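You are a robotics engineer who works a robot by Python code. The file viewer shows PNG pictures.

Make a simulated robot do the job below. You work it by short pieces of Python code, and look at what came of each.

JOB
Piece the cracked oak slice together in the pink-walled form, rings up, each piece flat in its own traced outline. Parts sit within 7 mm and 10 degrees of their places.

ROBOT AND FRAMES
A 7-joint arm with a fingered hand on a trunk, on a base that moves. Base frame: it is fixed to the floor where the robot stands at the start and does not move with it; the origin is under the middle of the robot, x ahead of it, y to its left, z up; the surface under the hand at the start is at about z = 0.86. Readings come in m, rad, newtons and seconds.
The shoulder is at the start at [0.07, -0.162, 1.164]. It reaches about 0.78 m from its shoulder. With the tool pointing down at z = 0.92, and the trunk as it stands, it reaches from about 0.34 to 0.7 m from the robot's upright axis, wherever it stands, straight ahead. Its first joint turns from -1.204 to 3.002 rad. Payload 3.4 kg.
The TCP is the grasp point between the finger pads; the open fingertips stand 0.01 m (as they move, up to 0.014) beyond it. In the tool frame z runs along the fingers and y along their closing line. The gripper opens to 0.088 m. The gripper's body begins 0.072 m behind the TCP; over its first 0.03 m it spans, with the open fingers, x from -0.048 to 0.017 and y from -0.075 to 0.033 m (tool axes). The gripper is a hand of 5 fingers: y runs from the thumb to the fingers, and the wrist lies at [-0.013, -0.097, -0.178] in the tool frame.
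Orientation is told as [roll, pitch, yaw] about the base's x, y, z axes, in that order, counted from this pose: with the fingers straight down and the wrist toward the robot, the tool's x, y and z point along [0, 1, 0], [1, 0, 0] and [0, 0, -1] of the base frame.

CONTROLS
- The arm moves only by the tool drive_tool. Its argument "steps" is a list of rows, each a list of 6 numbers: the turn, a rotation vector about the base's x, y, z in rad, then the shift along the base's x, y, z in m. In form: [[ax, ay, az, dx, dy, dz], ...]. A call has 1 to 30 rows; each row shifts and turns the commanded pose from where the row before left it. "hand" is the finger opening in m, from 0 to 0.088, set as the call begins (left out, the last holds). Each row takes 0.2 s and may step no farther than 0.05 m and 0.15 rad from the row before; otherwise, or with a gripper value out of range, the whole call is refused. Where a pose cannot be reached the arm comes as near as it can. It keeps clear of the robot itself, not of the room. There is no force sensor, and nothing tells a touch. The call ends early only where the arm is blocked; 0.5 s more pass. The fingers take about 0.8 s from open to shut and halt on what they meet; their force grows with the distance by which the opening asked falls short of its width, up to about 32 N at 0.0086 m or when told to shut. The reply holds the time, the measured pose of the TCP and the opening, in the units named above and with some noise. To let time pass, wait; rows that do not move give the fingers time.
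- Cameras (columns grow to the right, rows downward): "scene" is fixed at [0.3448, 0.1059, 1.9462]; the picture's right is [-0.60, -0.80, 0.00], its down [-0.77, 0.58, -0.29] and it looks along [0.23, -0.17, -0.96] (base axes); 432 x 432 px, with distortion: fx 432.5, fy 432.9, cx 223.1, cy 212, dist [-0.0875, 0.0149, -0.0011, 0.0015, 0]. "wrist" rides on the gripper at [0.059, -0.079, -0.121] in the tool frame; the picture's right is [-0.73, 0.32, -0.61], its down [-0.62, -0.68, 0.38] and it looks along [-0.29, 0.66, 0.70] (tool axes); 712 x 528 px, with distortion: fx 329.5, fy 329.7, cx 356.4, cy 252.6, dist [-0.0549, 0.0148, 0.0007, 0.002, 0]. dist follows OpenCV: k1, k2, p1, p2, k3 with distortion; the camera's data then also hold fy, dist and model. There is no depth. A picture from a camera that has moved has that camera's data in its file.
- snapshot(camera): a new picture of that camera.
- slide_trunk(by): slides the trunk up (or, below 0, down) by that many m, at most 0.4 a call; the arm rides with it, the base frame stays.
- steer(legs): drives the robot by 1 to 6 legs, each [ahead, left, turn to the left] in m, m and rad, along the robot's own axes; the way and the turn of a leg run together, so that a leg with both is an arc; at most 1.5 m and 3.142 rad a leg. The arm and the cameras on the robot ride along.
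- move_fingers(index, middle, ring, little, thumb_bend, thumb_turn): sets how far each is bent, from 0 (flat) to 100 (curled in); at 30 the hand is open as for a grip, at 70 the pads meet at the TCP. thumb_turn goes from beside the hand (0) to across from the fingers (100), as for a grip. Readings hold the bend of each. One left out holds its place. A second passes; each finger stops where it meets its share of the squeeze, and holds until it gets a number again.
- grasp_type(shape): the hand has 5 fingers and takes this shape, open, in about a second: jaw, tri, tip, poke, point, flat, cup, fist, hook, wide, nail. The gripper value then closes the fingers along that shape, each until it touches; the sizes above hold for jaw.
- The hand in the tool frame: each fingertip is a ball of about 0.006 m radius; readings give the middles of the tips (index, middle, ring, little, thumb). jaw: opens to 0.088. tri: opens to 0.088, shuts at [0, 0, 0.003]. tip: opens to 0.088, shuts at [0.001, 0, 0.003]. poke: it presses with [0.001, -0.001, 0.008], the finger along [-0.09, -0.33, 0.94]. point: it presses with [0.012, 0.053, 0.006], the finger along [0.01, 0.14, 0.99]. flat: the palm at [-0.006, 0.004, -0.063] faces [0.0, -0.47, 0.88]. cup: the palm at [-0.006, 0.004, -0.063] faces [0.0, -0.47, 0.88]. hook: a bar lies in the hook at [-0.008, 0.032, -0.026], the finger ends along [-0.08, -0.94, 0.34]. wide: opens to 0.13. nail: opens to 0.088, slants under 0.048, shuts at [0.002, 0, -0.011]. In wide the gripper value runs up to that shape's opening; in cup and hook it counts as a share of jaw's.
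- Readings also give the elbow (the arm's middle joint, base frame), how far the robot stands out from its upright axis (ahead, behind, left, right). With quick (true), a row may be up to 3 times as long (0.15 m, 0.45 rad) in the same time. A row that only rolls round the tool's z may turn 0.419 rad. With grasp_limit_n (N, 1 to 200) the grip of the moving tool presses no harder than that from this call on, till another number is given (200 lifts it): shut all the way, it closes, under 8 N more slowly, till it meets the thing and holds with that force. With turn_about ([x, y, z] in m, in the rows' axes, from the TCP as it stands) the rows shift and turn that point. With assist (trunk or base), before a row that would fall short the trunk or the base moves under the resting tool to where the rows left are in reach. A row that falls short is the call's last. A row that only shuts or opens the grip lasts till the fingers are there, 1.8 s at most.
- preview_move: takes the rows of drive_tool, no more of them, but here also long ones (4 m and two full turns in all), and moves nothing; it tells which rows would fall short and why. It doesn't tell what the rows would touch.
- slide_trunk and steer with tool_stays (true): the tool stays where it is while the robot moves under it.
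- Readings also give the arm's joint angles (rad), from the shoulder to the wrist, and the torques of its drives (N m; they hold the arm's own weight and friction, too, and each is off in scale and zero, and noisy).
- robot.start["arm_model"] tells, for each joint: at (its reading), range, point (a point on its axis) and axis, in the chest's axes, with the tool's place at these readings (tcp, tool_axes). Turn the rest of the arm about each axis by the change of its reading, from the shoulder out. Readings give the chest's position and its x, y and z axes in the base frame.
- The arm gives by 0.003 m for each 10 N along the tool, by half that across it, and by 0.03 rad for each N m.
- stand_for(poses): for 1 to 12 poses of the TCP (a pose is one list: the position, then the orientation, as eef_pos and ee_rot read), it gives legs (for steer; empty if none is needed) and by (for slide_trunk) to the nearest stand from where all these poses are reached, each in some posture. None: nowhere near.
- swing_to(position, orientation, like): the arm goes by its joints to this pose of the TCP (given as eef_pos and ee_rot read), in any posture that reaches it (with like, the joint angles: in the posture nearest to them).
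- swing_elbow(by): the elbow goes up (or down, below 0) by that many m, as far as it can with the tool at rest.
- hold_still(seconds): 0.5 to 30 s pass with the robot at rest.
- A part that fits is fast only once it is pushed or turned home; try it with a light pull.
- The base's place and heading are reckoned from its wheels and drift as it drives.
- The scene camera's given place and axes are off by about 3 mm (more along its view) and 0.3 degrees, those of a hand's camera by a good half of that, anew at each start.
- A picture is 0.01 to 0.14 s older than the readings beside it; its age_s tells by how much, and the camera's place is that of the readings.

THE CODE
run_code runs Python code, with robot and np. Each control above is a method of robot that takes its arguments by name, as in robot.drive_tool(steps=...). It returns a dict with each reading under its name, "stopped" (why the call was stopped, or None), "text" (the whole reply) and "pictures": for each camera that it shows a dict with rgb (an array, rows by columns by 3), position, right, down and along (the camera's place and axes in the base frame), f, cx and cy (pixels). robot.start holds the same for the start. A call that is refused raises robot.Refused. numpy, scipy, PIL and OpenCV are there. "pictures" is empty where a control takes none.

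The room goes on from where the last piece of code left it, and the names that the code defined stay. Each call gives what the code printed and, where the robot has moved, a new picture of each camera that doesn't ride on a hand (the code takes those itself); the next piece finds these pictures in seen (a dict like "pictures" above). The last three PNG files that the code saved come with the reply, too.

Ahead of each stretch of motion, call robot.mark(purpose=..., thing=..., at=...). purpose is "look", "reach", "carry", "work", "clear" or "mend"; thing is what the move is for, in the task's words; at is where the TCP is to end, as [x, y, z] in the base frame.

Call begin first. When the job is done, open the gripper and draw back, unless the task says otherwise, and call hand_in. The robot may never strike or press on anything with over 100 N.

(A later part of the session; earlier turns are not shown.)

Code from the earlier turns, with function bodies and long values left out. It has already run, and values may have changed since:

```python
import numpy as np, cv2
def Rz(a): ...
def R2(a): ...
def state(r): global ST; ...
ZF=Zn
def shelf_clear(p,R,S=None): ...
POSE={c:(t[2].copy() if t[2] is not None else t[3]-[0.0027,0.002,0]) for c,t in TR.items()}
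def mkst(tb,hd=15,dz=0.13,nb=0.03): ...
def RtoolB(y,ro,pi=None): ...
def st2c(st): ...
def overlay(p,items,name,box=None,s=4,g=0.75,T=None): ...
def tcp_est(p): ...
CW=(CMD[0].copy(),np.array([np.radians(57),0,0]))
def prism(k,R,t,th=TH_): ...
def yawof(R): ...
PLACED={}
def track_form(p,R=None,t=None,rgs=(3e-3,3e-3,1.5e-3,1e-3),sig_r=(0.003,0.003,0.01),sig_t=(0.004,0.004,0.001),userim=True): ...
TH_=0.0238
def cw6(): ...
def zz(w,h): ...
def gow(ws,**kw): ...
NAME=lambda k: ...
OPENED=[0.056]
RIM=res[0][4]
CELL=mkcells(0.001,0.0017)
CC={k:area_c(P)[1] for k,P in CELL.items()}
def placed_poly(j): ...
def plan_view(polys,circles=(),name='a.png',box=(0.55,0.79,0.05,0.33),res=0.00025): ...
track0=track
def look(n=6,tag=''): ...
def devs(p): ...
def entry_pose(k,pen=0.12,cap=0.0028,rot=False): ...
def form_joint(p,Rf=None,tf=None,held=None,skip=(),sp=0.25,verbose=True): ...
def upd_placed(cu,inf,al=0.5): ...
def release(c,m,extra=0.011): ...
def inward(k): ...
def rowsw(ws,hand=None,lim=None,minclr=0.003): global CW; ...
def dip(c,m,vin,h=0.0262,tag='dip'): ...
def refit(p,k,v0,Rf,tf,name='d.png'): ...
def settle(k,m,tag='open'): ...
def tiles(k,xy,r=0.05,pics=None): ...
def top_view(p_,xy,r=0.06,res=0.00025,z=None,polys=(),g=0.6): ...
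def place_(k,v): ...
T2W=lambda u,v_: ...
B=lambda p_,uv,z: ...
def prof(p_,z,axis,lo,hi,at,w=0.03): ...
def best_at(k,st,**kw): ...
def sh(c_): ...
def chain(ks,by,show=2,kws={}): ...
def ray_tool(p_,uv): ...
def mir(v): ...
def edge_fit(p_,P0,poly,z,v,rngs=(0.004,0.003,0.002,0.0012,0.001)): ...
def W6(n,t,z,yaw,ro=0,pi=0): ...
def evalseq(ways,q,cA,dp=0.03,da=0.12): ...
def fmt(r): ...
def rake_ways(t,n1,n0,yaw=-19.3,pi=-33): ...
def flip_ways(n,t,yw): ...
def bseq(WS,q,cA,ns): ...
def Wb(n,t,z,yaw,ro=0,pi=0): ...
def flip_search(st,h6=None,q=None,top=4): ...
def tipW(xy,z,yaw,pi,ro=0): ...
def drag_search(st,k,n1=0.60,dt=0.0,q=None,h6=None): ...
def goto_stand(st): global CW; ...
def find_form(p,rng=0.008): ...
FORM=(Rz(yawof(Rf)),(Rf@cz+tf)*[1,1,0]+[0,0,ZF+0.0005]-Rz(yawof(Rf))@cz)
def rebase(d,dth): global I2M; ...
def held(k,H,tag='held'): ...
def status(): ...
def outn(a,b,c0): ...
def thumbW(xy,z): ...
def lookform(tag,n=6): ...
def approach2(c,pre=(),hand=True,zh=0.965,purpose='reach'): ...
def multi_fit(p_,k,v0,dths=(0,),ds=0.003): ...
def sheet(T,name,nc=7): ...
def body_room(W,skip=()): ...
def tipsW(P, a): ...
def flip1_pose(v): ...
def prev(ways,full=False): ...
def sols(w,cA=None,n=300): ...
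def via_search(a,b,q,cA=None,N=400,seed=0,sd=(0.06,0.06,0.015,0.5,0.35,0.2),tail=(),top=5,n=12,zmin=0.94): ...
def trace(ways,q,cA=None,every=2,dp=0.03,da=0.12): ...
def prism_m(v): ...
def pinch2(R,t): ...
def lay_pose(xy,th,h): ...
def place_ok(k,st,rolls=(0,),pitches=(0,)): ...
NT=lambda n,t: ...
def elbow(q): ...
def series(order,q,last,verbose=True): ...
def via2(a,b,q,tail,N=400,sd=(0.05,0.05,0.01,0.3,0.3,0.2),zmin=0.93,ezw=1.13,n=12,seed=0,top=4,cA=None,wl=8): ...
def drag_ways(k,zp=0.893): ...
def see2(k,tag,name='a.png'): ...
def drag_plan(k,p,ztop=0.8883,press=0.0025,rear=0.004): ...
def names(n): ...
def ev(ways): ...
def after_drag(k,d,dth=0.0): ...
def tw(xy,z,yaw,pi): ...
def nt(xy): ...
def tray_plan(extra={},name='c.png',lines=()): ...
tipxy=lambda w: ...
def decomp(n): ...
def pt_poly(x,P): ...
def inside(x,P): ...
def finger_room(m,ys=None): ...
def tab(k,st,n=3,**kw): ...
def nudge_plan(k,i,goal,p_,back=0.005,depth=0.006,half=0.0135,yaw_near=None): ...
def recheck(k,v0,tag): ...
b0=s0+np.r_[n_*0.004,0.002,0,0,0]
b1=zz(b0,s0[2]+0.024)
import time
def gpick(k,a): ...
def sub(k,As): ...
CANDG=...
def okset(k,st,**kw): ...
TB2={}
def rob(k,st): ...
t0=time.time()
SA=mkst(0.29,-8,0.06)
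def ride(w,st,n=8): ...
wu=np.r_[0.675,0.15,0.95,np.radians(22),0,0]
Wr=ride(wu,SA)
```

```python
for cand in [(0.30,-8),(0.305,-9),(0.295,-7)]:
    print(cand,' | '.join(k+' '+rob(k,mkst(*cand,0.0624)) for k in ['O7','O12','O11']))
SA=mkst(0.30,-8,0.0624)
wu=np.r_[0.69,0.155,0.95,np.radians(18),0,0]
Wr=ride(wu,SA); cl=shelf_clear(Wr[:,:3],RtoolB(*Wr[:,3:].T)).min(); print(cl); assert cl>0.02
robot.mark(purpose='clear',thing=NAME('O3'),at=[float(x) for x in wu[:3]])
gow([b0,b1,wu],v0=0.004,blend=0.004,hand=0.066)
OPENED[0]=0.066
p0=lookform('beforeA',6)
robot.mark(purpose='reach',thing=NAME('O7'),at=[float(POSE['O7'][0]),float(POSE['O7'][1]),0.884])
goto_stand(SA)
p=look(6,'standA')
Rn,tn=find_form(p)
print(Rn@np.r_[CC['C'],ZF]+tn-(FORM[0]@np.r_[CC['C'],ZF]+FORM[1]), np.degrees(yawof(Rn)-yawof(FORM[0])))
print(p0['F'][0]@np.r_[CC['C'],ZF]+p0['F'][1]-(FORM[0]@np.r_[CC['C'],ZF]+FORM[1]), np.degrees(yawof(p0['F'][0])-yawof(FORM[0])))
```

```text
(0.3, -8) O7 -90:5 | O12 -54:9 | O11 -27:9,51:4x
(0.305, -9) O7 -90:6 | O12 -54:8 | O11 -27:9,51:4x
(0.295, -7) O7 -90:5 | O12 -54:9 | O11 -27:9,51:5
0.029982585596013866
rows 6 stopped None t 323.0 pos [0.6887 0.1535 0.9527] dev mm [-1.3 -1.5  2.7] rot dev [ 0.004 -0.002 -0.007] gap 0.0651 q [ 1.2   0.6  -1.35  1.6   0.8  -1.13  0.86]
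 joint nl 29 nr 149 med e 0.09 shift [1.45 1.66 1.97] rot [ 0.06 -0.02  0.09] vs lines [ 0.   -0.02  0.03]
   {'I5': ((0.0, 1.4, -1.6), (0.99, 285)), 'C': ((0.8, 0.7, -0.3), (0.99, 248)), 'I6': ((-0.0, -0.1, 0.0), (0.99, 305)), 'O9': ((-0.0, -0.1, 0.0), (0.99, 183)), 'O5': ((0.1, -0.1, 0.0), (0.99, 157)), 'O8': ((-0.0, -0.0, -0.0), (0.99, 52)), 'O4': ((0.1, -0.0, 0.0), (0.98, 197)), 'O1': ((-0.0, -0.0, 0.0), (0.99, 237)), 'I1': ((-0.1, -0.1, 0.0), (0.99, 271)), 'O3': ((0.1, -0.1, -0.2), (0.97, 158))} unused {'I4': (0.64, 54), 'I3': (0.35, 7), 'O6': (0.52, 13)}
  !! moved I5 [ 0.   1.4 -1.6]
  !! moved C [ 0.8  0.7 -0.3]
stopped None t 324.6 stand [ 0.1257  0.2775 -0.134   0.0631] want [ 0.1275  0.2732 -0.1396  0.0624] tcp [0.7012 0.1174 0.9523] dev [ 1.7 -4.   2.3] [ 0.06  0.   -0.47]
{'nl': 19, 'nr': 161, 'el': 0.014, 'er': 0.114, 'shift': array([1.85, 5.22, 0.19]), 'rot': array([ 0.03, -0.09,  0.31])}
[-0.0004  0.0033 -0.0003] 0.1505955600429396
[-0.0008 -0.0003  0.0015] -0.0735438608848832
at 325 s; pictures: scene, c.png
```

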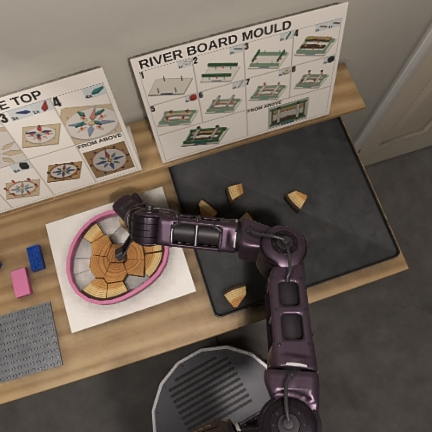

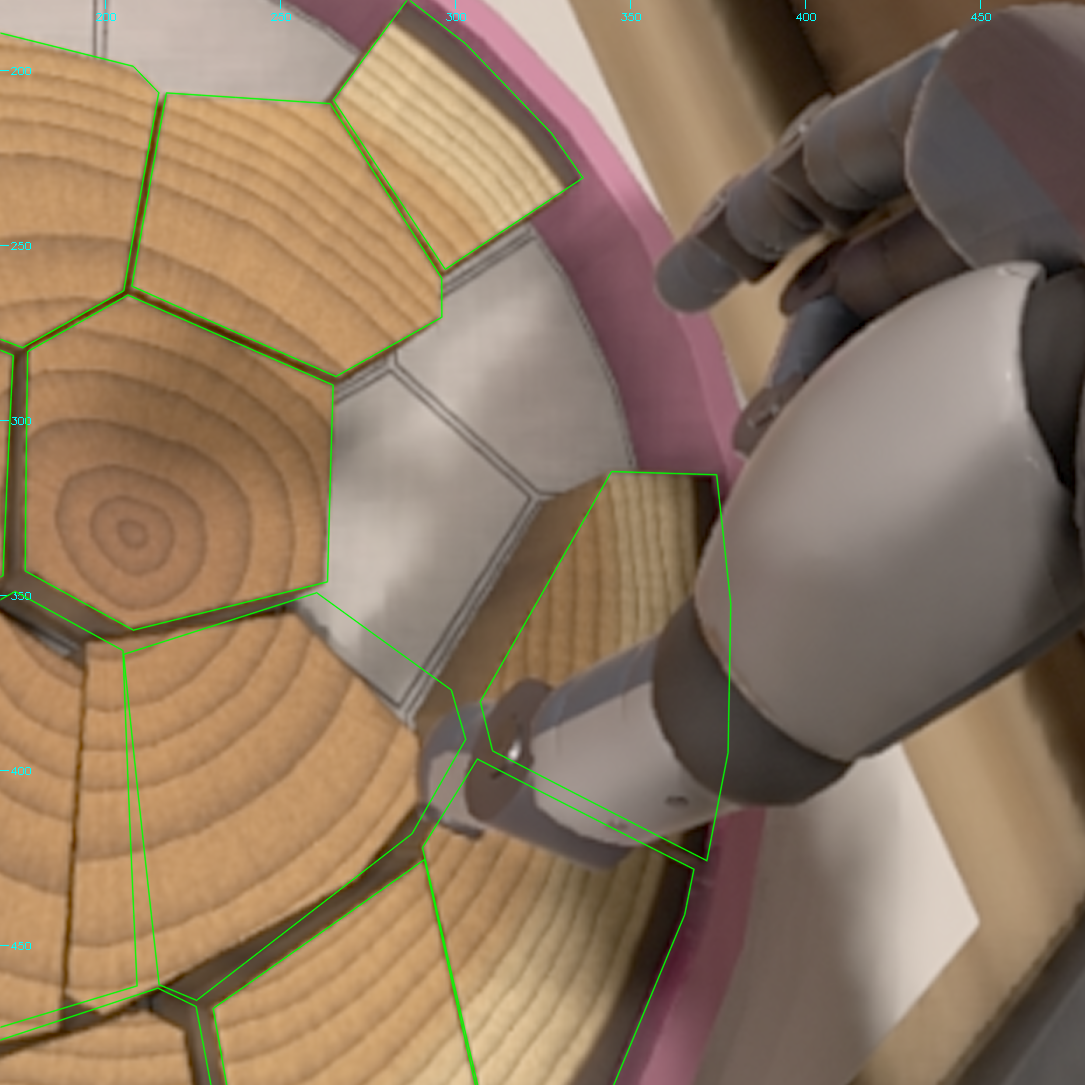

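```python
Rold,told=FORM
Rb,tb_=p0['F']
FORM=(Rn,tn)
# carry the tray poses over with the form's apparent shift
dd=(Rn@np.r_[CC['C'],ZF]+tn-(Rb@np.r_[CC['C'],ZF]+tb_))[:2]; dth=yawof(Rn)-yawof(Rb)
print(dd,np.degrees(dth))
cC=(Rb@np.r_[CC['C'],ZF]+tb_)[:2]
for k in POSE:
    if k not in PLACED:
        POSE[k]=np.r_[cC+dd+R2(dth*0.5)@(POSE[k][:2]-cC),POSE[k][2]+dth*0.5]
decomp('refit'); decomp('where'); decomp('search')
its=[]
for k in PLACED: its+=prism(k,Rn@PLACED[k][0],Rn@PLACED[k][1]+tn)[:1]
overlay(p,its,'c.png',box=(0,130,400,528),s=3,g=0.6)
overlay(p0,[i for k in PLACED for i in prism(k,Rb@PLACED[k][0],Rb@PLACED[k][1]+tb_)[:1]],'b.png',box=(0,130,400,528),s=3,g=0.6)
```

```text
[0.0004 0.0036] 0.22413942092782285
## refit ('p', 'k', 'v0', 'Rf', 'tf', 'name') ('d.png',)
best=[]; L10:; for in ((0, 0), (1, 0), (-1, 0), (0, 1), (0, -1), (0, 2), (2, 0), (-2, 0), (0, -2)); U=it; dx=U0; dy=U1; R0=(Rf@Rz(v0[2])); t0_=((Rf@np.r_[((v0[:2]+[(dx*0.001),(dy*0.001)]),(ZF+TH_))])+tf); U=track0(p,k,R0,t0_,(0.001, 0.001, 1),(0.05, 0.05, 0.0001),False,True); R=U0; t=U1; inf=U2; best.append(((((inf['ncc']-inf['et'])+(0.001*inf['ne']))+(0.0003*inf['nt'])),R,t,inf)); goto L10 <((0, 0), (1, 0), (-1, 0), (0, 1), (0, -1), (0, 2), (2, 0), (-2, 0), (0, -2))>; L292:; ((0, 0), (1, 0), (-1, 0), (0, 1), (0, -1), (0, 2), (2, 0), (-2, 0), (0, -2)); MAKE_FUNCTION; best.sort(key=<lam>); U=best[0]; _=U0; R=U1; t=U2; inf=U3; L370:; for in ('ncc', 'nt', 'ne', 'et', 'ee'); a=it; MAP_ADD; goto L370 <inf[a]>; L388:; inf[a]; a=('ncc', 'nt', 'ne', 'et', 'ee'); a({},a); vs_cell(k,R,t,Rf,tf); U=track0(p,k,R,t,(0.05, 0.05, 1),(0.05, 0.05, 0.005),False,True); R1=U0; t1=U1; inf1=U2; L498:; for in ('ncc', 'nt', 'ne', 'et', 'ee'); a=it; MAP_ADD; goto L498 <inf1[a]>; L518:; inf1[a]; a=('ncc', 'nt', 'ne', 'et', 'ee');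 a({},a); vs_cell(k,R1,t1,Rf,tf); l=(Rf.T@(t-tf)); PLACED[k]=(Rz(yawof((Rf.T@R))),np.r_[(l[:2],(ZF+TH_))]); print(' lies at',((l[:2]-CC[k])*1000.0).round(2),('deg %.2f'%np.degrees(yawof(PLACED[k][0]))),fg(gaps(k,placed_poly(k)))); overlay(p,prism(k,R,t)[:1],name,s=6,g=0.7); return None; PUSH_EXC_INFO; CHECK_EXC_MATCH; IF_FALSE Exception goto L1058; ' free fit'; POP_EXCEPT; goto L10 <print>; L1058:; RERAISE; POP_EXCEPT; RERAISE; print; a=' flat fit'; RERAISE; print; a=print; RERAISE
## where ('p', 'k', 'F', 'init') (None, None)
IF_TRUE F goto L28; F; L28:; U=p['F']; Rf=U0; tf=U1; IF_TRUE init goto L68; init; L68:; U=PLACED[k]; R_=U0; t_=U1; U=track(p,k,(Rf@Rz(yawof(R_))),((Rf@np.r_[(t_[:2],(ZF+TH_))])+tf),sig_r=(0.005, 0.005, 1),sig_t=(0.05, 0.05, 0.0005)); R=U0; t=U1; info=U2; return ((Rf.T@R),(Rf.T@(t-tf)),info)
## search ('q', 'k', 'c0', 'rad', 'angs', 'z') (0.012, range(-40, 41, 4), None)
IF_NOT_NONE z goto L34; goto L36 <(ZF+TH_)>; L34:; L36:; z=z; U=TEX[k]; y0=U0; m0=U1; best=[]; L68:; for in angs; a=it; L128:; for in np.arange(-rad,(rad+1e-06),0.002); dx=it; L188:; for in np.arange(-rad,(rad+1e-06),0.002); dy=it; U=MP[k]; X=U0; N=U1; B=U2; I=U3; Xw=(((X@R2(np.radians(a)).T)+c0)+[dx,dy]); best.append((a,dx,dy)); goto L188 <np.arange(-rad,(rad+1e-06),0.002)>; L360:; np.arange(-rad,(rad+1e-06),0.002); goto L128 <np.arange(-rad,(rad+1e-06),0.002)>; L368:; np.arange(-rad,(rad+1e-06),0.002); goto L68 <angs>; L376:; angs; return best
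at 325 s; pictures: c.png, b.png
```

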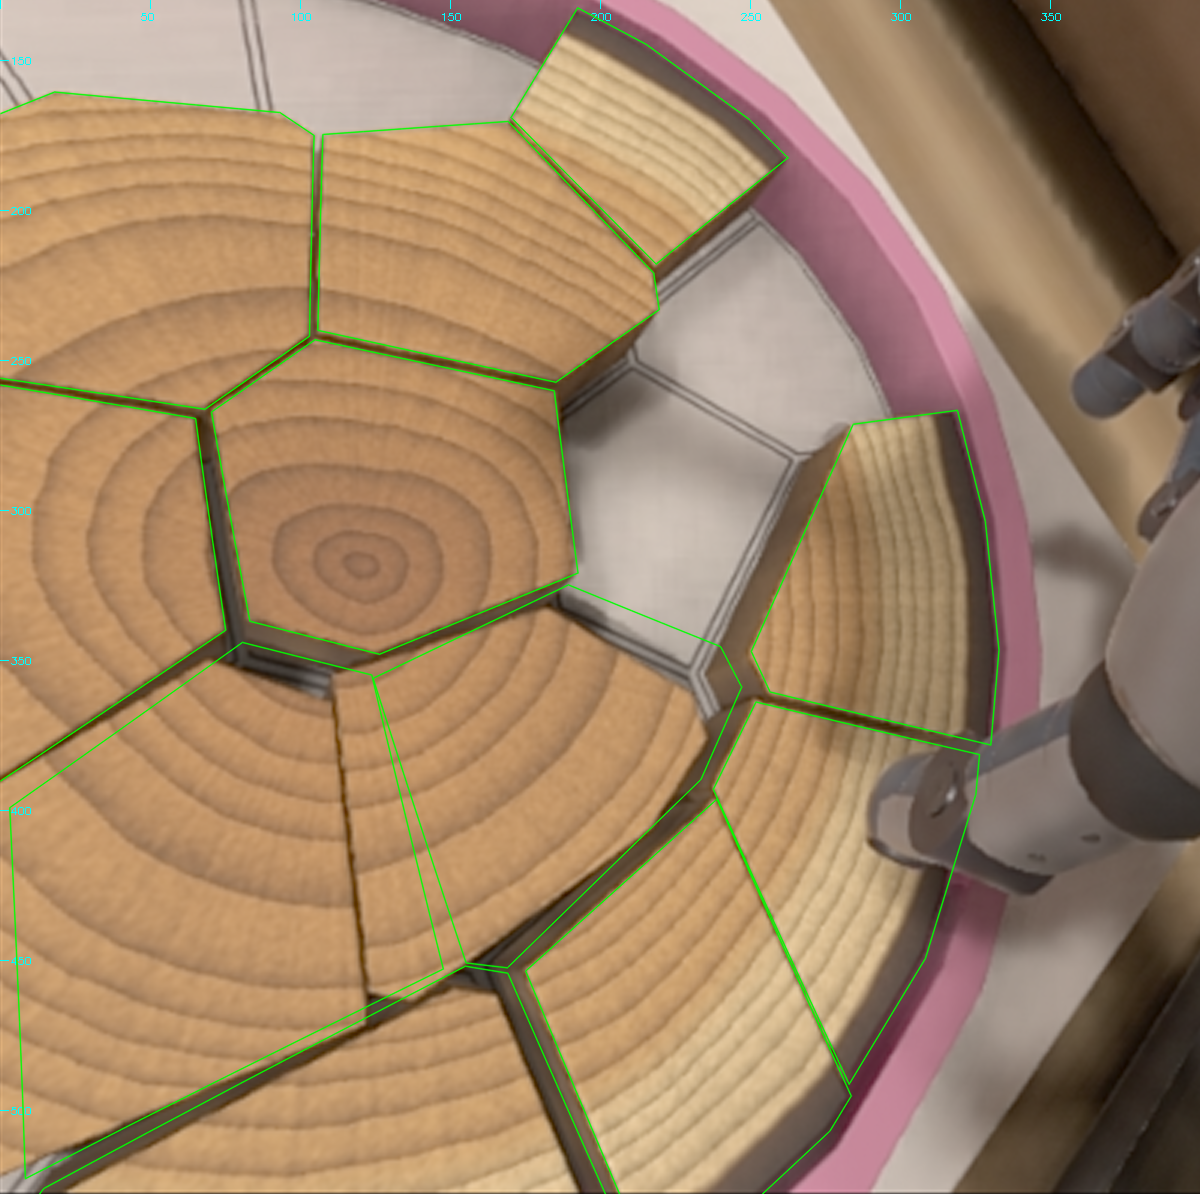

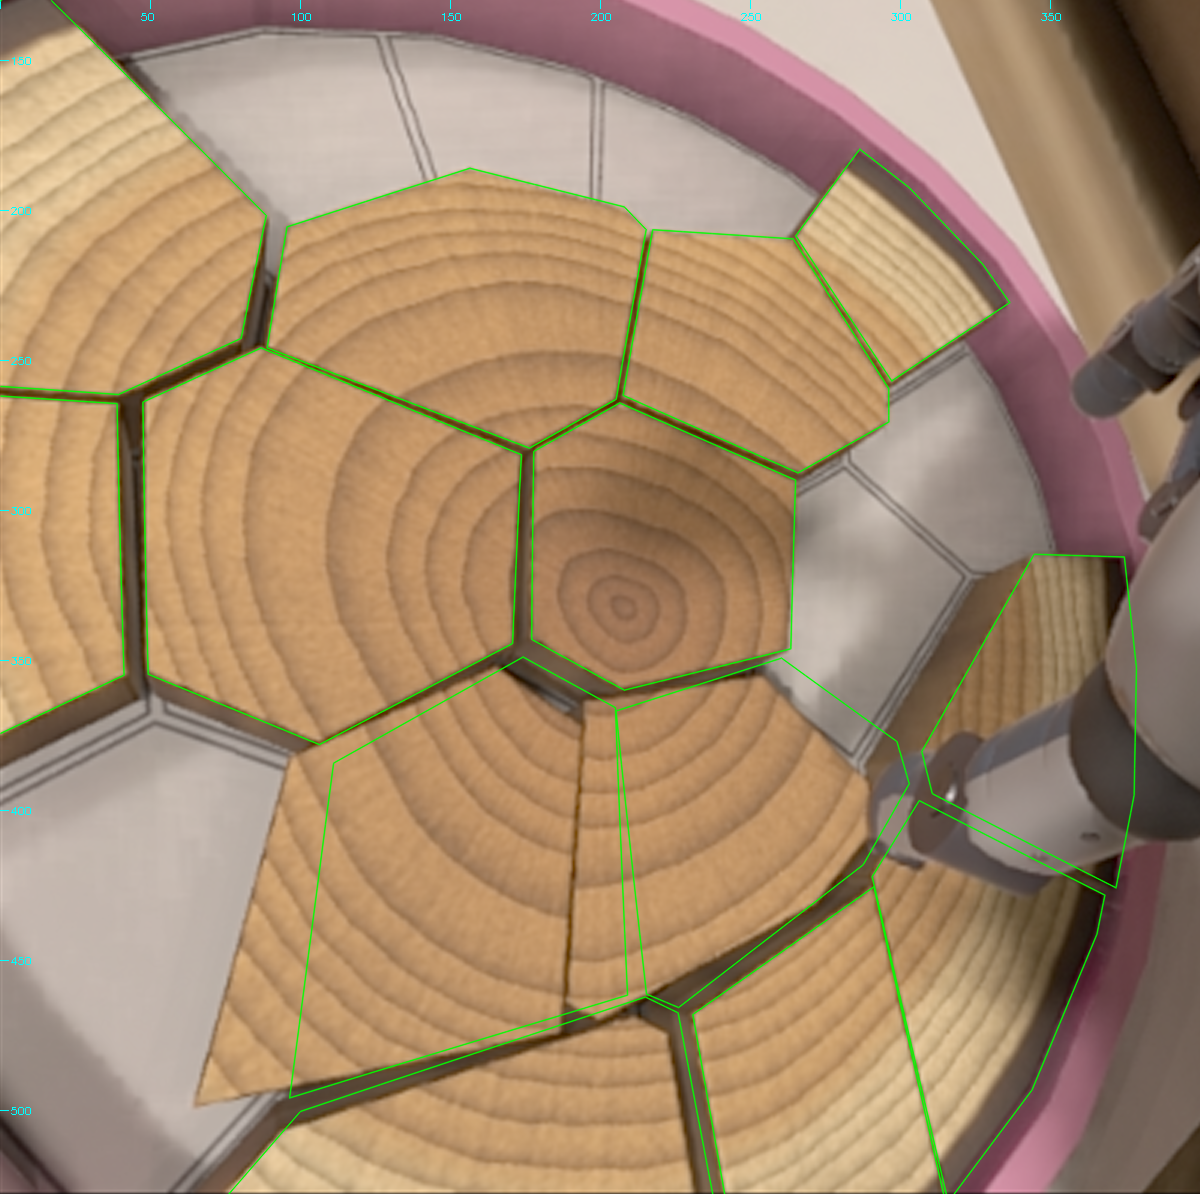

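```python
def wide_fit(p_,k,Rf,tf,ctr,dxs,dys,dths):
    best=[]
    for dx in dxs:
        for dy in dys:
            for dt in dths:
                R0_=Rf@Rz(np.radians(ctr[2]+dt)); t0_=Rf@np.r_[CC[k]+(np.array(ctr[:2])+[dx,dy])*1e-3,ZF+TH_]+tf
                try: R,t,inf=track0(p_,k,R0_,t0_,(0.001,0.001,1),(0.05,0.05,0.0001),False,True)
                except Exception: continue
                l=Rf.T@(t-tf)
                best.append((inf['ncc']-inf['et']+0.001*inf['ne']+0.0003*inf['nt'],np.r_[(l[:2]-CC[k])*1e3,np.degrees(yawof(Rf.T@R))],inf))
    best.sort(key=lambda b:-b[0])
    print(k,best[0][1].round(2),{a:best[0][2][a] for a in('ncc','nt','ne','et','ee')},'2nd',best[1][1].round(1))
    return best[0][1]
p['F']=(Rn,tn)
t0=time.time()
NEW={}
for k,ctr in [('I3',(-7,2,-3)),('I4',(-9,2,-8)),('O6',(-0.5,-0.5,0))]:
    NEW[k]=wide_fit(p0,k,Rb,tb_,ctr,(-2,0,2),(-2,0,2),(-3,0,3))
    wide_fit(p,k,Rn,tn,NEW[k],(-1,0,1),(0,),(0,))
print(time.time()-t0)
for k,v_ in NEW.items(): PLACED[k]=(Rz(np.radians(v_[2])),np.r_[CC[k]+v_[:2]*1e-3,ZF+TH_])
overlay(p0,[i for k in PLACED for i in prism(k,Rb@PLACED[k][0],Rb@PLACED[k][1]+tb_)[:1]],'b.png',box=(0,130,400,528),s=3,g=0.6)
status()
```

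```text
I3 [-7.58  4.51 -5.96] {'ncc': 0.99, 'nt': 236, 'ne': 59, 'et': 0.034, 'ee': 0.179} 2nd [-7.6  4.5 -6. ]
I3 [-7.58  4.63 -5.97] {'ncc': 0.99, 'nt': 236, 'ne': 56, 'et': 0.03, 'ee': 0.172} 2nd [-7.6  4.6 -6. ]
numpy/_core/fromnumeric.py:3860: RuntimeWarning: Mean of empty slice.
  return _methods._mean(a, axis=axis, dtype=dtype,
numpy/_core/_methods.py:144: RuntimeWarning: invalid value encountered in scalar divide
  ret = ret.dtype.type(ret / rcount)
I4 [-6.18  3.86 -7.08] {'ncc': 0.99, 'nt': 233, 'ne': 64, 'et': 0.039, 'ee': 0.18} 2nd [-6.2  3.9 -7.1]
I4 [-6.16  3.89 -7.01] {'ncc': 0.99, 'nt': 203, 'ne': 43, 'et': 0.049, 'ee': 0.228} 2nd [-6.2  3.9 -7. ]
O6 [-1.44 -0.61  0.35] {'ncc': 0.99, 'nt': 83, 'ne': 24, 'et': 0.045, 'ee': 0.103} 2nd [-1.4 -0.6  0.3]
O6 [-1.42 -0.51  0.24] {'ncc': 0.99, 'nt': 77, 'ne': 25, 'et': 0.056, 'ee': 0.081} 2nd [-1.4 -0.5  0.2]
54.92657256126404
I5   [0.3 1. ] -1.5 deg {'C': 1.9, 'I4': -0.2, 'I6': 0.4, 'O8': 2.3, 'O9': 2.4}
C    [0.4 0.7] 0.0 deg {'I1': 1.6, 'I3': 1.1, 'I4': 6.0, 'I5': 1.9, 'I6': 0.8}
I4   [-6.2  3.9] -7.1 deg {'C': 6.0, 'I3': -0.0, 'I5': -0.2, 'O6': 0.9}
I6   [-0.  -0.4] 0.2 deg {'C': 0.8, 'I1': 1.1, 'I5': 0.4, 'O9': 2.9}
I3   [-7.6  4.5] -6.0 deg {'C': 1.1, 'I4': -0.0, 'O3': 12.2, 'O4': 4.6, 'O5': 3.3, 'O6': 0.8}
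O9   [0.2 1.5] -0.9 deg {'I5': 2.4, 'I6': 2.9, 'O8': 1.3, 'W': 0.4}
O5   [ 1.2 -0.5] -0.2 deg {'I3': 3.3, 'O4': 0.1, 'O6': 4.0, 'W': 1.3}
O6   [-1.4 -0.6] 0.3 deg {'I3': 0.8, 'I4': 0.9, 'O5': 4.0, 'W': -0.0}
O8   [0.4 2.2] -1.0 deg {'I5': 2.3, 'O9': 1.3, 'W': 1.1}
O4   [0.1 1.1] 0.3 deg {'I3': 4.6, 'O3': 2.2, 'O5': 0.1, 'W': 2.7}
O1   [-0.7  1.6] 1.1 deg {'I1': 1.0, 'W': 1.8}
I1   [-0.1  0.8] -0.0 deg {'C': 1.6, 'I6': 1.1, 'O1': 1.0}
O3   [ 1.1 -0.8] 0.3 deg {'I3': 12.2, 'O4': 2.2, 'W': 0.3}
at 325 s; pictures: b.png
```

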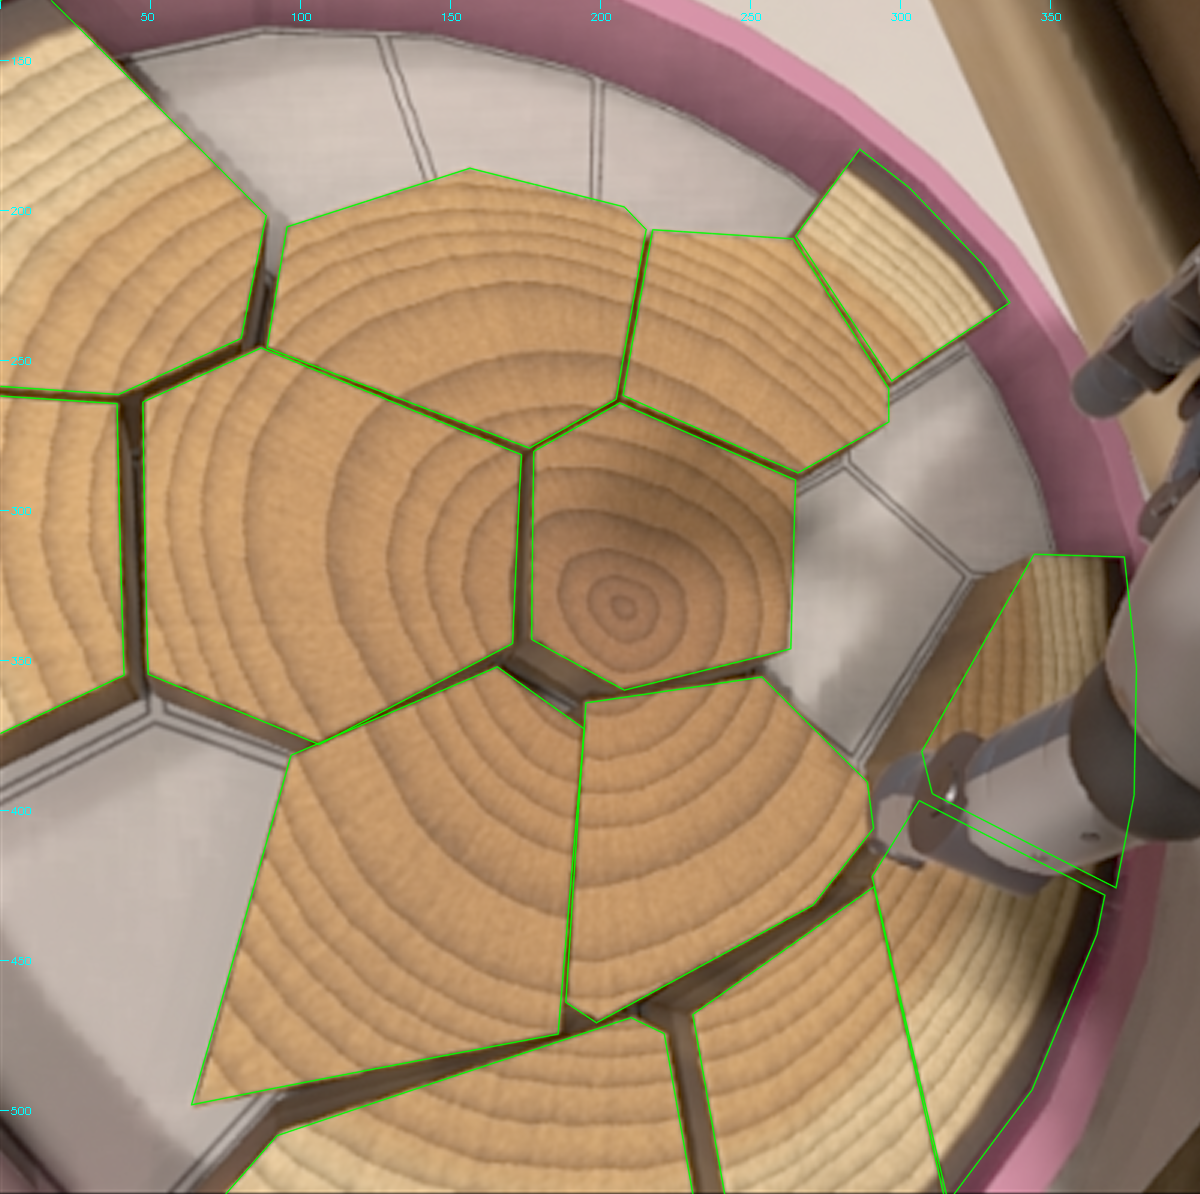

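```python
print((CELL['I4']-CC['I4']).round(4),CC['I4'],CC['I3'])
def face_pose(k,i,v,s,half):
    # tips' middle against edge i of piece k posed at v (dx,dy,dth rel. to its cell); s = place along the edge
    P=(CELL[k]-CC[k])@R2(v[2]).T+CC[k]+v[:2]; a,b=P[i],P[(i+1)%len(P)]
    e=(b-a)/np.linalg.norm(b-a); n=outn(a,b,CC[k]+v[:2])
    return a+e*s+n*0.0064,e,n
vI4=np.r_[PLACED['I4'][1][:2]-CC['I4'],yawof(PLACED['I4'][0])]
P=CELL['I4']; ie=int(np.argmin([np.linalg.norm((P[i]+P[(i+1)%len(P)])/2-CC['O7']) for i in range(len(P))])); Lf=np.linalg.norm(P[ie]-P[(ie+1)%len(P)]); print(ie,Lf,P[ie],P[(ie+1)%len(P)])
half=0.0105
polys=[(placed_poly(k),(200,120,0)) for k in PLACED]+[(RIM,(255,0,200))]+[(CELL[k],(180,180,180)) for k in ['I3','I4','O7']]
circ=[]
vG=np.array([0.0005,-0.0005,0.0])
for s in (Lf/2,):
    for v_,back,col in [(vI4,0.004,(0,0,255)),(vI4,0,(0,160,0)),(vG,0,(255,0,0))]:
        x,e,n=face_pose('I4',ie,v_,s,half); x=x+n*back
        for sg in (1,-1):
            q=x+sg*half*e; circ.append((q,0.0064,col))
            dd={j:-inside(q,placed_poly(j))-0.0064 for j in PLACED if j!='I4'}; j=min(dd,key=dd.get); print(q.round(4),' room',j,round(dd[j]*1e3,1),'wall',round((inside(q,RIM)-0.0064)*1e3,1), np.degrees(np.arctan2(e[1],e[0])).round(1))
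plan_view(polys,circ,'a.png',(0.55,0.72,0.08,0.26),0.00018)
```

```text
[[-0.0301 -0.0066]
 [ 0.003  -0.0287]
 [ 0.0263  0.0049]
 [ 0.0205  0.02  ]
 [-0.006   0.0235]] [0.6162 0.1668] [0.6502 0.1429]
4 0.03854774228010607 [0.6102 0.1903] [0.5861 0.1603]
[0.5784 0.1815]  room O6 17.1 wall 8.8 -135.9
[0.5934 0.1961]  room I5 7.8 wall 22.9 -135.9
[0.5812 0.1786]  room O6 13.9 wall 11.6 -135.9
[0.5962 0.1932]  room I5 6.4 wall 25.9 -135.9
[0.5871 0.1706]  room O6 6.6 wall 17.6 -128.8
[0.6002 0.187 ]  room I5 5.5 wall 30.5 -128.8
at 325 s; pictures: a.png
```

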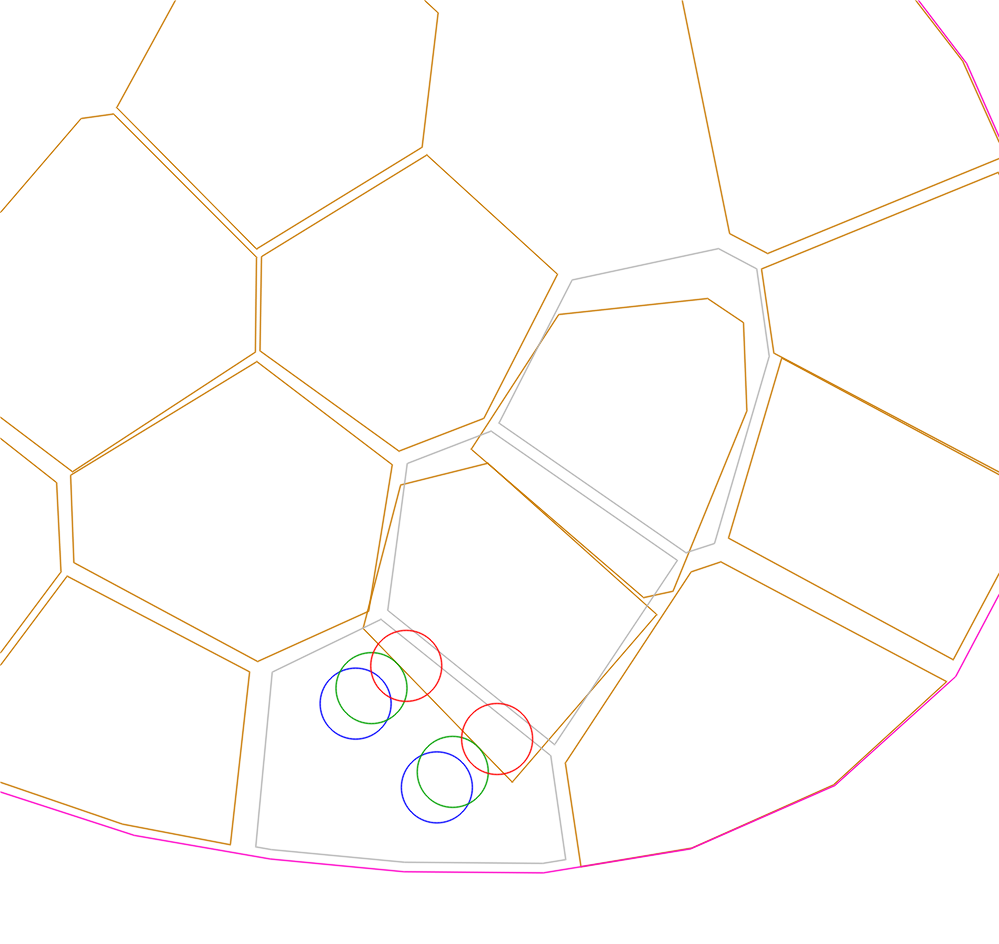

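```python
def faceW(k,i,v,s,back,depth,p_,half=0.0105):
    x,e,n=face_pose(k,i,np.asarray(v,float),s,half); x=x+n*back
    yaw=np.arctan2(e[1],e[0]); y0=YN; yaw=y0+((yaw-y0+np.pi/2)%np.pi-np.pi/2)
    Rf,tf=p_['F']; off=tcp_est(p_)[0]-CW[0]
    return np.r_[Rf@np.r_[x,ZF+TH_-depth+0.003]+tf-off,yaw+yawof(Rf),0,0]
YN=np.radians(45)
wh=faceW('I4',ie,vI4,Lf/2,0.004,-0.017,p)
wd=faceW('I4',ie,vI4,Lf/2,0.004,0.005,p); we=faceW('I4',ie,vG,Lf/2,0,0.005,p)
print(wh,we,fmt(ev([zz(wh,wh[2]+0.012),wh,wd,we])),prev([zz(wh,wh[2]+0.012),wh,wd,we]))
robot.mark(purpose='mend',thing=NAME('I4'),at=[float(x) for x in we[:3]])
gow([zz(wh,wh[2]+0.012),wh],hand=0.009,vmax=0.025,v_end=0.006)
OPENED[0]=0.009
p=lookform('mendI4a')
print(ST['fingertips'][0],ST['fingertips'][4],ST['bend'],devs(p))
```

```text
[0.5868 0.1982 0.9198 0.7758 0.     0.    ] [0.5946 0.1883 0.8978 0.8993 0.     0.    ] e  0 c 53 m0.32 tr 1.1 ez1.11 None
rows 8 stopped None t 326.8 pos [0.5874 0.1931 0.922 ] dev mm [ 0.6 -5.1  2.2] rot dev [ 0.006 -0.002 -0.008] gap 0.009 q [ 1.14  0.7  -1.46  1.93  0.96 -0.91  0.41]
 joint nl 11 nr 215 med e 0.08 shift [1.99 3.95 0.73] rot [0.04 0.11 0.37] vs lines [-0.13 -0.06  0.04]
   {'I5': ((0.1, 0.1, -0.1), (0.98, 133)), 'I6': ((0.0, -0.1, 0.1), (0.98, 159)), 'I3': ((-0.0, 0.0, 0.0), (0.96, 133)), 'O9': ((0.0, -0.1, -0.0), (0.99, 345)), 'O5': ((0.0, -0.0, 0.1), (0.98, 220)), 'O6': ((-0.1, -0.0, -0.1), (0.98, 289)), 'O8': ((-0.1, -0.2, -0.0), (0.99, 225)), 'O4': ((-0.0, 0.1, 0.0), (0.99, 230)), 'O3': ((-0.2, -0.1, -0.1), (0.97, 237))} unused {'I4': (0.68, 84), 'O1': (0.34, 1), 'I1': (0.54, 1)}
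[0.0017, 0.0075, 0.0031] [0.0006, -0.0093, 0.0022] [69.0, 94.0, 96.0, 97.0, 66.0, 100.0] [ 0.3 -6.   2.4]
at 327 s; pictures: scene, c.png
```

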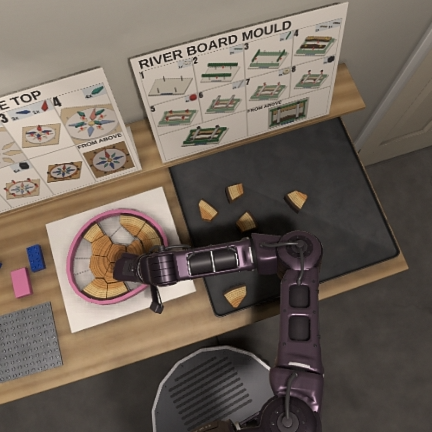

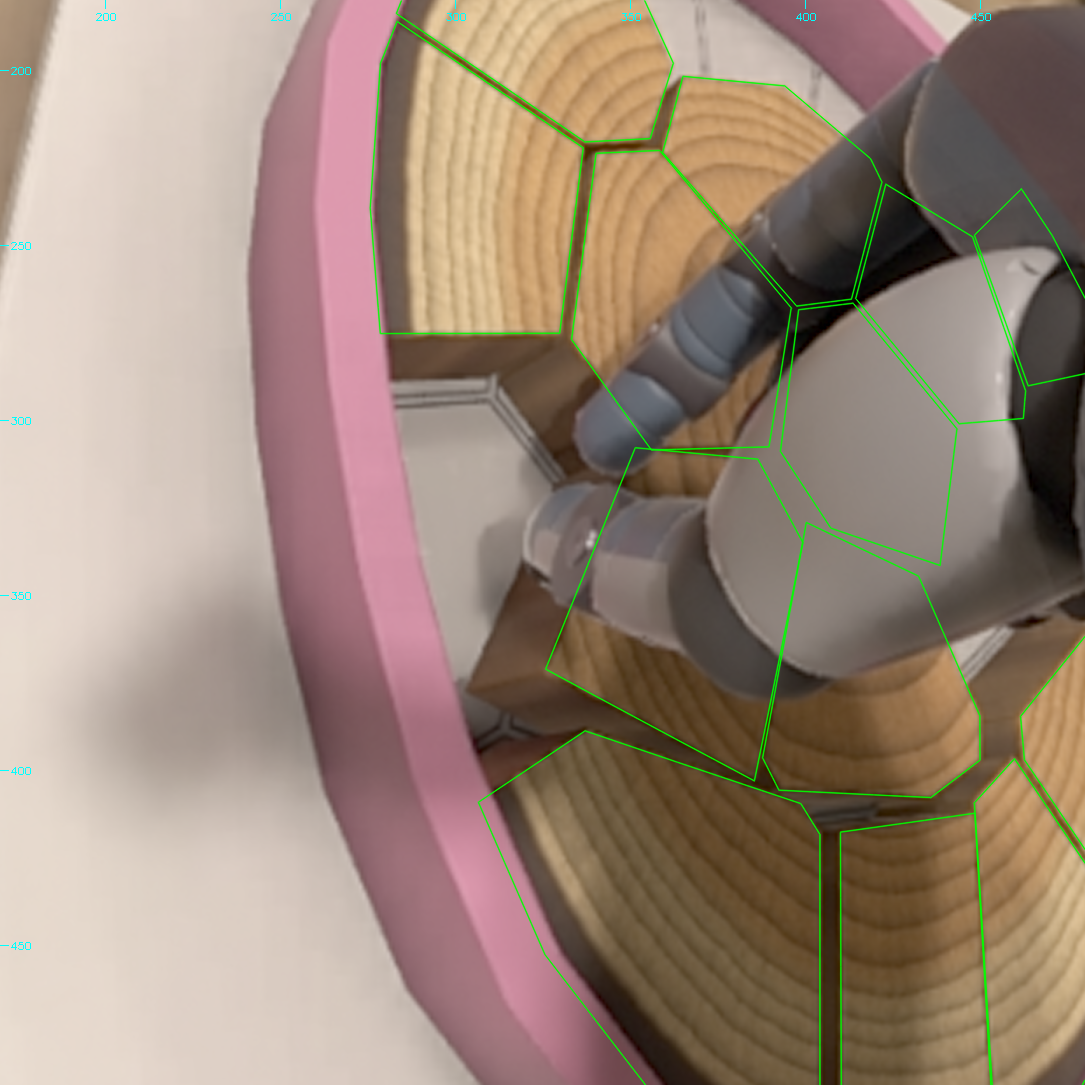

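```python
wd=faceW('I4',ie,vI4,Lf/2,0.004,0.005,p); wt=faceW('I4',ie,vI4,Lf/2,0.0,0.005,p); we=faceW('I4',ie,vG,Lf/2,0,0.005,p)
s0=cw6(); print(((wd-s0)[:3]*1e3).round(1))
f=0.75
rowsw([zz(wd,s0[2]-0.005),zz(wd,s0[2]-0.014),wd,(wd+wt)/2+(wt-wd)*0.1,wt+(we-wt)*0.08,wt+(we-wt)*0.3,wt+(we-wt)*0.53,wt+(we-wt)*f])
p=look(6,'mendI4b')
def refit_many(p_,inits,steps=((-1,0,1),(-1,0,1),(0,))):
    Rf,tf,fi=track_form(p_); Rf,tf,cu,inf=form_joint(p_,Rf,tf,skip=tuple(inits)); upd_placed(cu,inf); p_['F']=(Rf,tf); p_['placed']=list(PLACED)
    for k,ctr in inits.items():
        v_=wide_fit(p_,k,Rf,tf,ctr,*steps); PLACED[k]=(Rz(np.radians(v_[2])),np.r_[CC[k]+v_[:2]*1e-3,ZF+TH_])
    overlay(p_,[i for k in PLACED for i in prism(k,Rf@PLACED[k][0],Rf@PLACED[k][1]+tf)[:1]],'c.png',box=(250,200,540,490),s=3.6,g=0.55)
refit_many(p,{'I4':(-1.5,0.8,-2),'I3':(-3,1.7,-1.5)},((-1.5,0,1.5),(0,),(0,)))
print(devs(p))
```

```text
[  0.7  -0.4 -21.4]
rows 8 stopped None t 328.7 pos [0.5943 0.1843 0.9018] dev mm [ 0.3 -5.3  3.4] gap 0.0105 q [ 1.13  0.7  -1.5   1.83  1.08 -0.82  0.2 ]
 joint nl 7 nr 197 med e 0.11 shift [1.51 5.76 0.67] rot [0.07 0.21 0.35] vs lines [-0.27 -0.13  0.02]
   {'I5': ((0.0, 0.0, -0.1), (0.98, 142)), 'I6': ((-0.0, -0.0, 0.0), (0.98, 144)), 'O9': ((-0.0, -0.1, 0.0), (0.99, 345)), 'O5': ((-0.0, 0.0, 0.1), (0.98, 210)), 'O6': ((-0.1, -0.0, -0.1), (0.97, 280)), 'O8': ((-0.1, -0.1, 0.0), (0.99, 225)), 'O4': ((-0.0, 0.0, -0.0), (0.99, 230)), 'O3': ((-0.1, -0.0, 0.0), (0.96, 125))} unused {'I1': (0.49, 1)}
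I4 [-2.32  0.15 -2.53] {'ncc': 0.49, 'nt': 17, 'ne': 34, 'et': 0.071, 'ee': 0.204} 2nd [-2.3  0.1 -2.5]
I3 [-3.36  2.3  -1.41] {'ncc': 0.95, 'nt': 139, 'ne': 29, 'et': 0.043, 'ee': 0.261} 2nd [-3.4  2.3 -1.4]
[-0.3 -4.2  2.6]
at 329 s; pictures: scene, c.png
```

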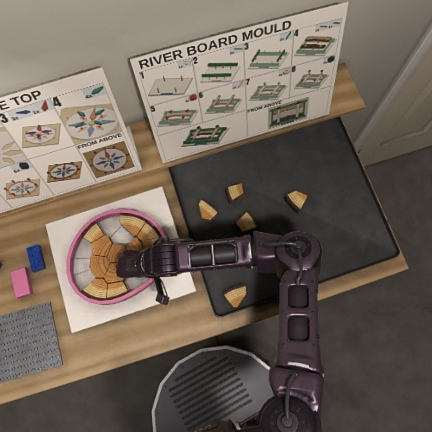

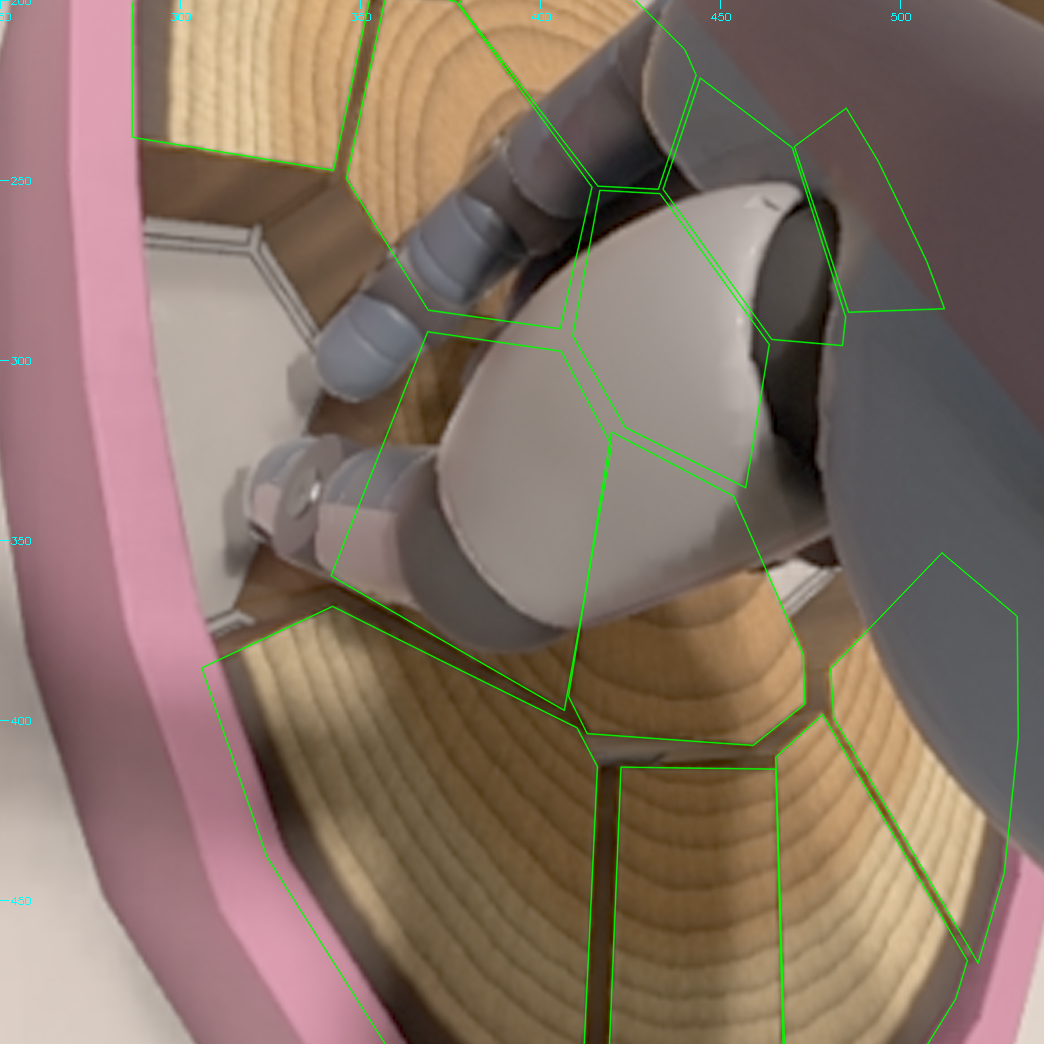

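```python
vc=np.r_[PLACED['I4'][1][:2]-CC['I4'],yawof(PLACED['I4'][0])]
dW=faceW('I4',ie,np.array([0.0004,-0.0005,0]),Lf/2,0,0.005,p)-faceW('I4',ie,vc,Lf/2,0,0.005,p)
print(dW*[1e3,1e3,1e3,57.3,57.3,57.3], (faceW('I4',ie,vc,Lf/2,0,0.005,p)-cw6())*[1e3,1e3,1e3,57.3,57.3,57.3])
s0=cw6(); dW[3]*=0.8
rowsw([s0+dW*0.5,s0+dW])
p=look(6,'mendI4c')
refit_many(p,{'I4':(0.2,-0.5,-0.3),'I3':(-1.3,1.3,0)},((-1,0,1),(0,),(0,)))
print(devs(p)); status(); entry_pose('O7')
```

```text
[ 2.1617 -1.641  -0.0099  2.5297  0.      0.    ] [-0.9582  0.8622 -0.6337 -0.7795  0.      0.    ]
rows 2 stopped None t 329.6 pos [0.5972 0.1825 0.9014] dev mm [ 1.  -5.5  3.1] gap 0.0105 q [ 1.14  0.7  -1.5   1.8   1.14 -0.8   0.11]
 joint nl 6 nr 196 med e 0.10 shift [1.21 6.27 0.23] rot [0.09 0.17 0.48] vs lines [-0.24 -0.14  0.02]
   {'I5': ((-0.0, -0.0, -0.1), (0.98, 148)), 'I6': ((-0.0, -0.0, 0.0), (0.98, 143)), 'O9': ((-0.0, -0.0, 0.0), (0.99, 345)), 'O5': ((-0.0, -0.0, 0.0), (0.98, 201)), 'O6': ((-0.1, -0.0, -0.0), (0.97, 284)), 'O8': ((-0.1, -0.1, 0.0), (0.99, 225)), 'O4': ((-0.0, 0.0, 0.0), (0.99, 230)), 'O3': ((-0.1, -0.0, -0.0), (0.97, 168))} unused {}
I4 [-0.01 -1.78  0.25] {'ncc': 0.49, 'nt': 19, 'ne': 30, 'et': 0.052, 'ee': 0.149} 2nd [-0.  -1.8  0.3]
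I3 [-0.56  0.79  1.11] {'ncc': 0.95, 'nt': 153, 'ne': 31, 'et': 0.037, 'ee': 0.287} 2nd [-0.6  0.8  1.1]
[ 0.  -4.3  2. ]
I5   [0.3 1. ] -1.7 deg {'C': 1.8, 'I4': 4.4, 'I6': 0.2, 'O8': 2.3, 'O9': 2.3}
C    [0.4 0.7] 0.0 deg {'I1': 1.6, 'I3': 2.2, 'I4': 3.2, 'I5': 1.8, 'I6': 0.8}
I4   [-0.  -1.8] 0.3 deg {'C': 3.2, 'I3': -0.2, 'I5': 4.4, 'O6': 1.9}
I6   [ 0.  -0.5] 0.3 deg {'C': 0.8, 'I1': 1.0, 'I5': 0.2, 'O9': 2.9}
I3   [-0.6  0.8] 1.1 deg {'C': 2.2, 'I4': -0.2, 'O3': 3.9, 'O4': 1.8, 'O5': 2.4, 'O6': 3.3}
O9   [0.2 1.4] -0.9 deg {'I5': 2.3, 'I6': 2.9, 'O8': 1.5, 'W': 0.5}
O5   [ 1.2 -0.5] -0.1 deg {'I3': 2.4, 'O4': 0.1, 'O6': 4.2, 'W': 1.3}
O6   [-1.5 -0.6] 0.3 deg {'I3': 3.3, 'I4': 1.9, 'O5': 4.2, 'W': -0.1}
O8   [0.3 2. ] -0.9 deg {'I5': 2.3, 'O9': 1.5, 'W': 1.1}
O4   [0.1 1.2] 0.3 deg {'I3': 1.8, 'O3': 2.0, 'O5': 0.1, 'W': 2.8}
O1   [-0.7  1.6] 1.1 deg {'I1': 1.0, 'W': 1.8}
I1   [-0.1  0.8] -0.0 deg {'C': 1.6, 'I6': 1.0, 'O1': 1.0}
O3   [ 0.9 -0.9] 0.3 deg {'I3': 3.9, 'O4': 2.0, 'W': 0.4}
 entry O7 [ 0.35 -0.1  -0.  ] {'I4': 2.7, 'I5': 2.0, 'O6': 2.3, 'O8': 3.9, 'W': 2.0}
at 330 s; pictures: scene, c.png
```

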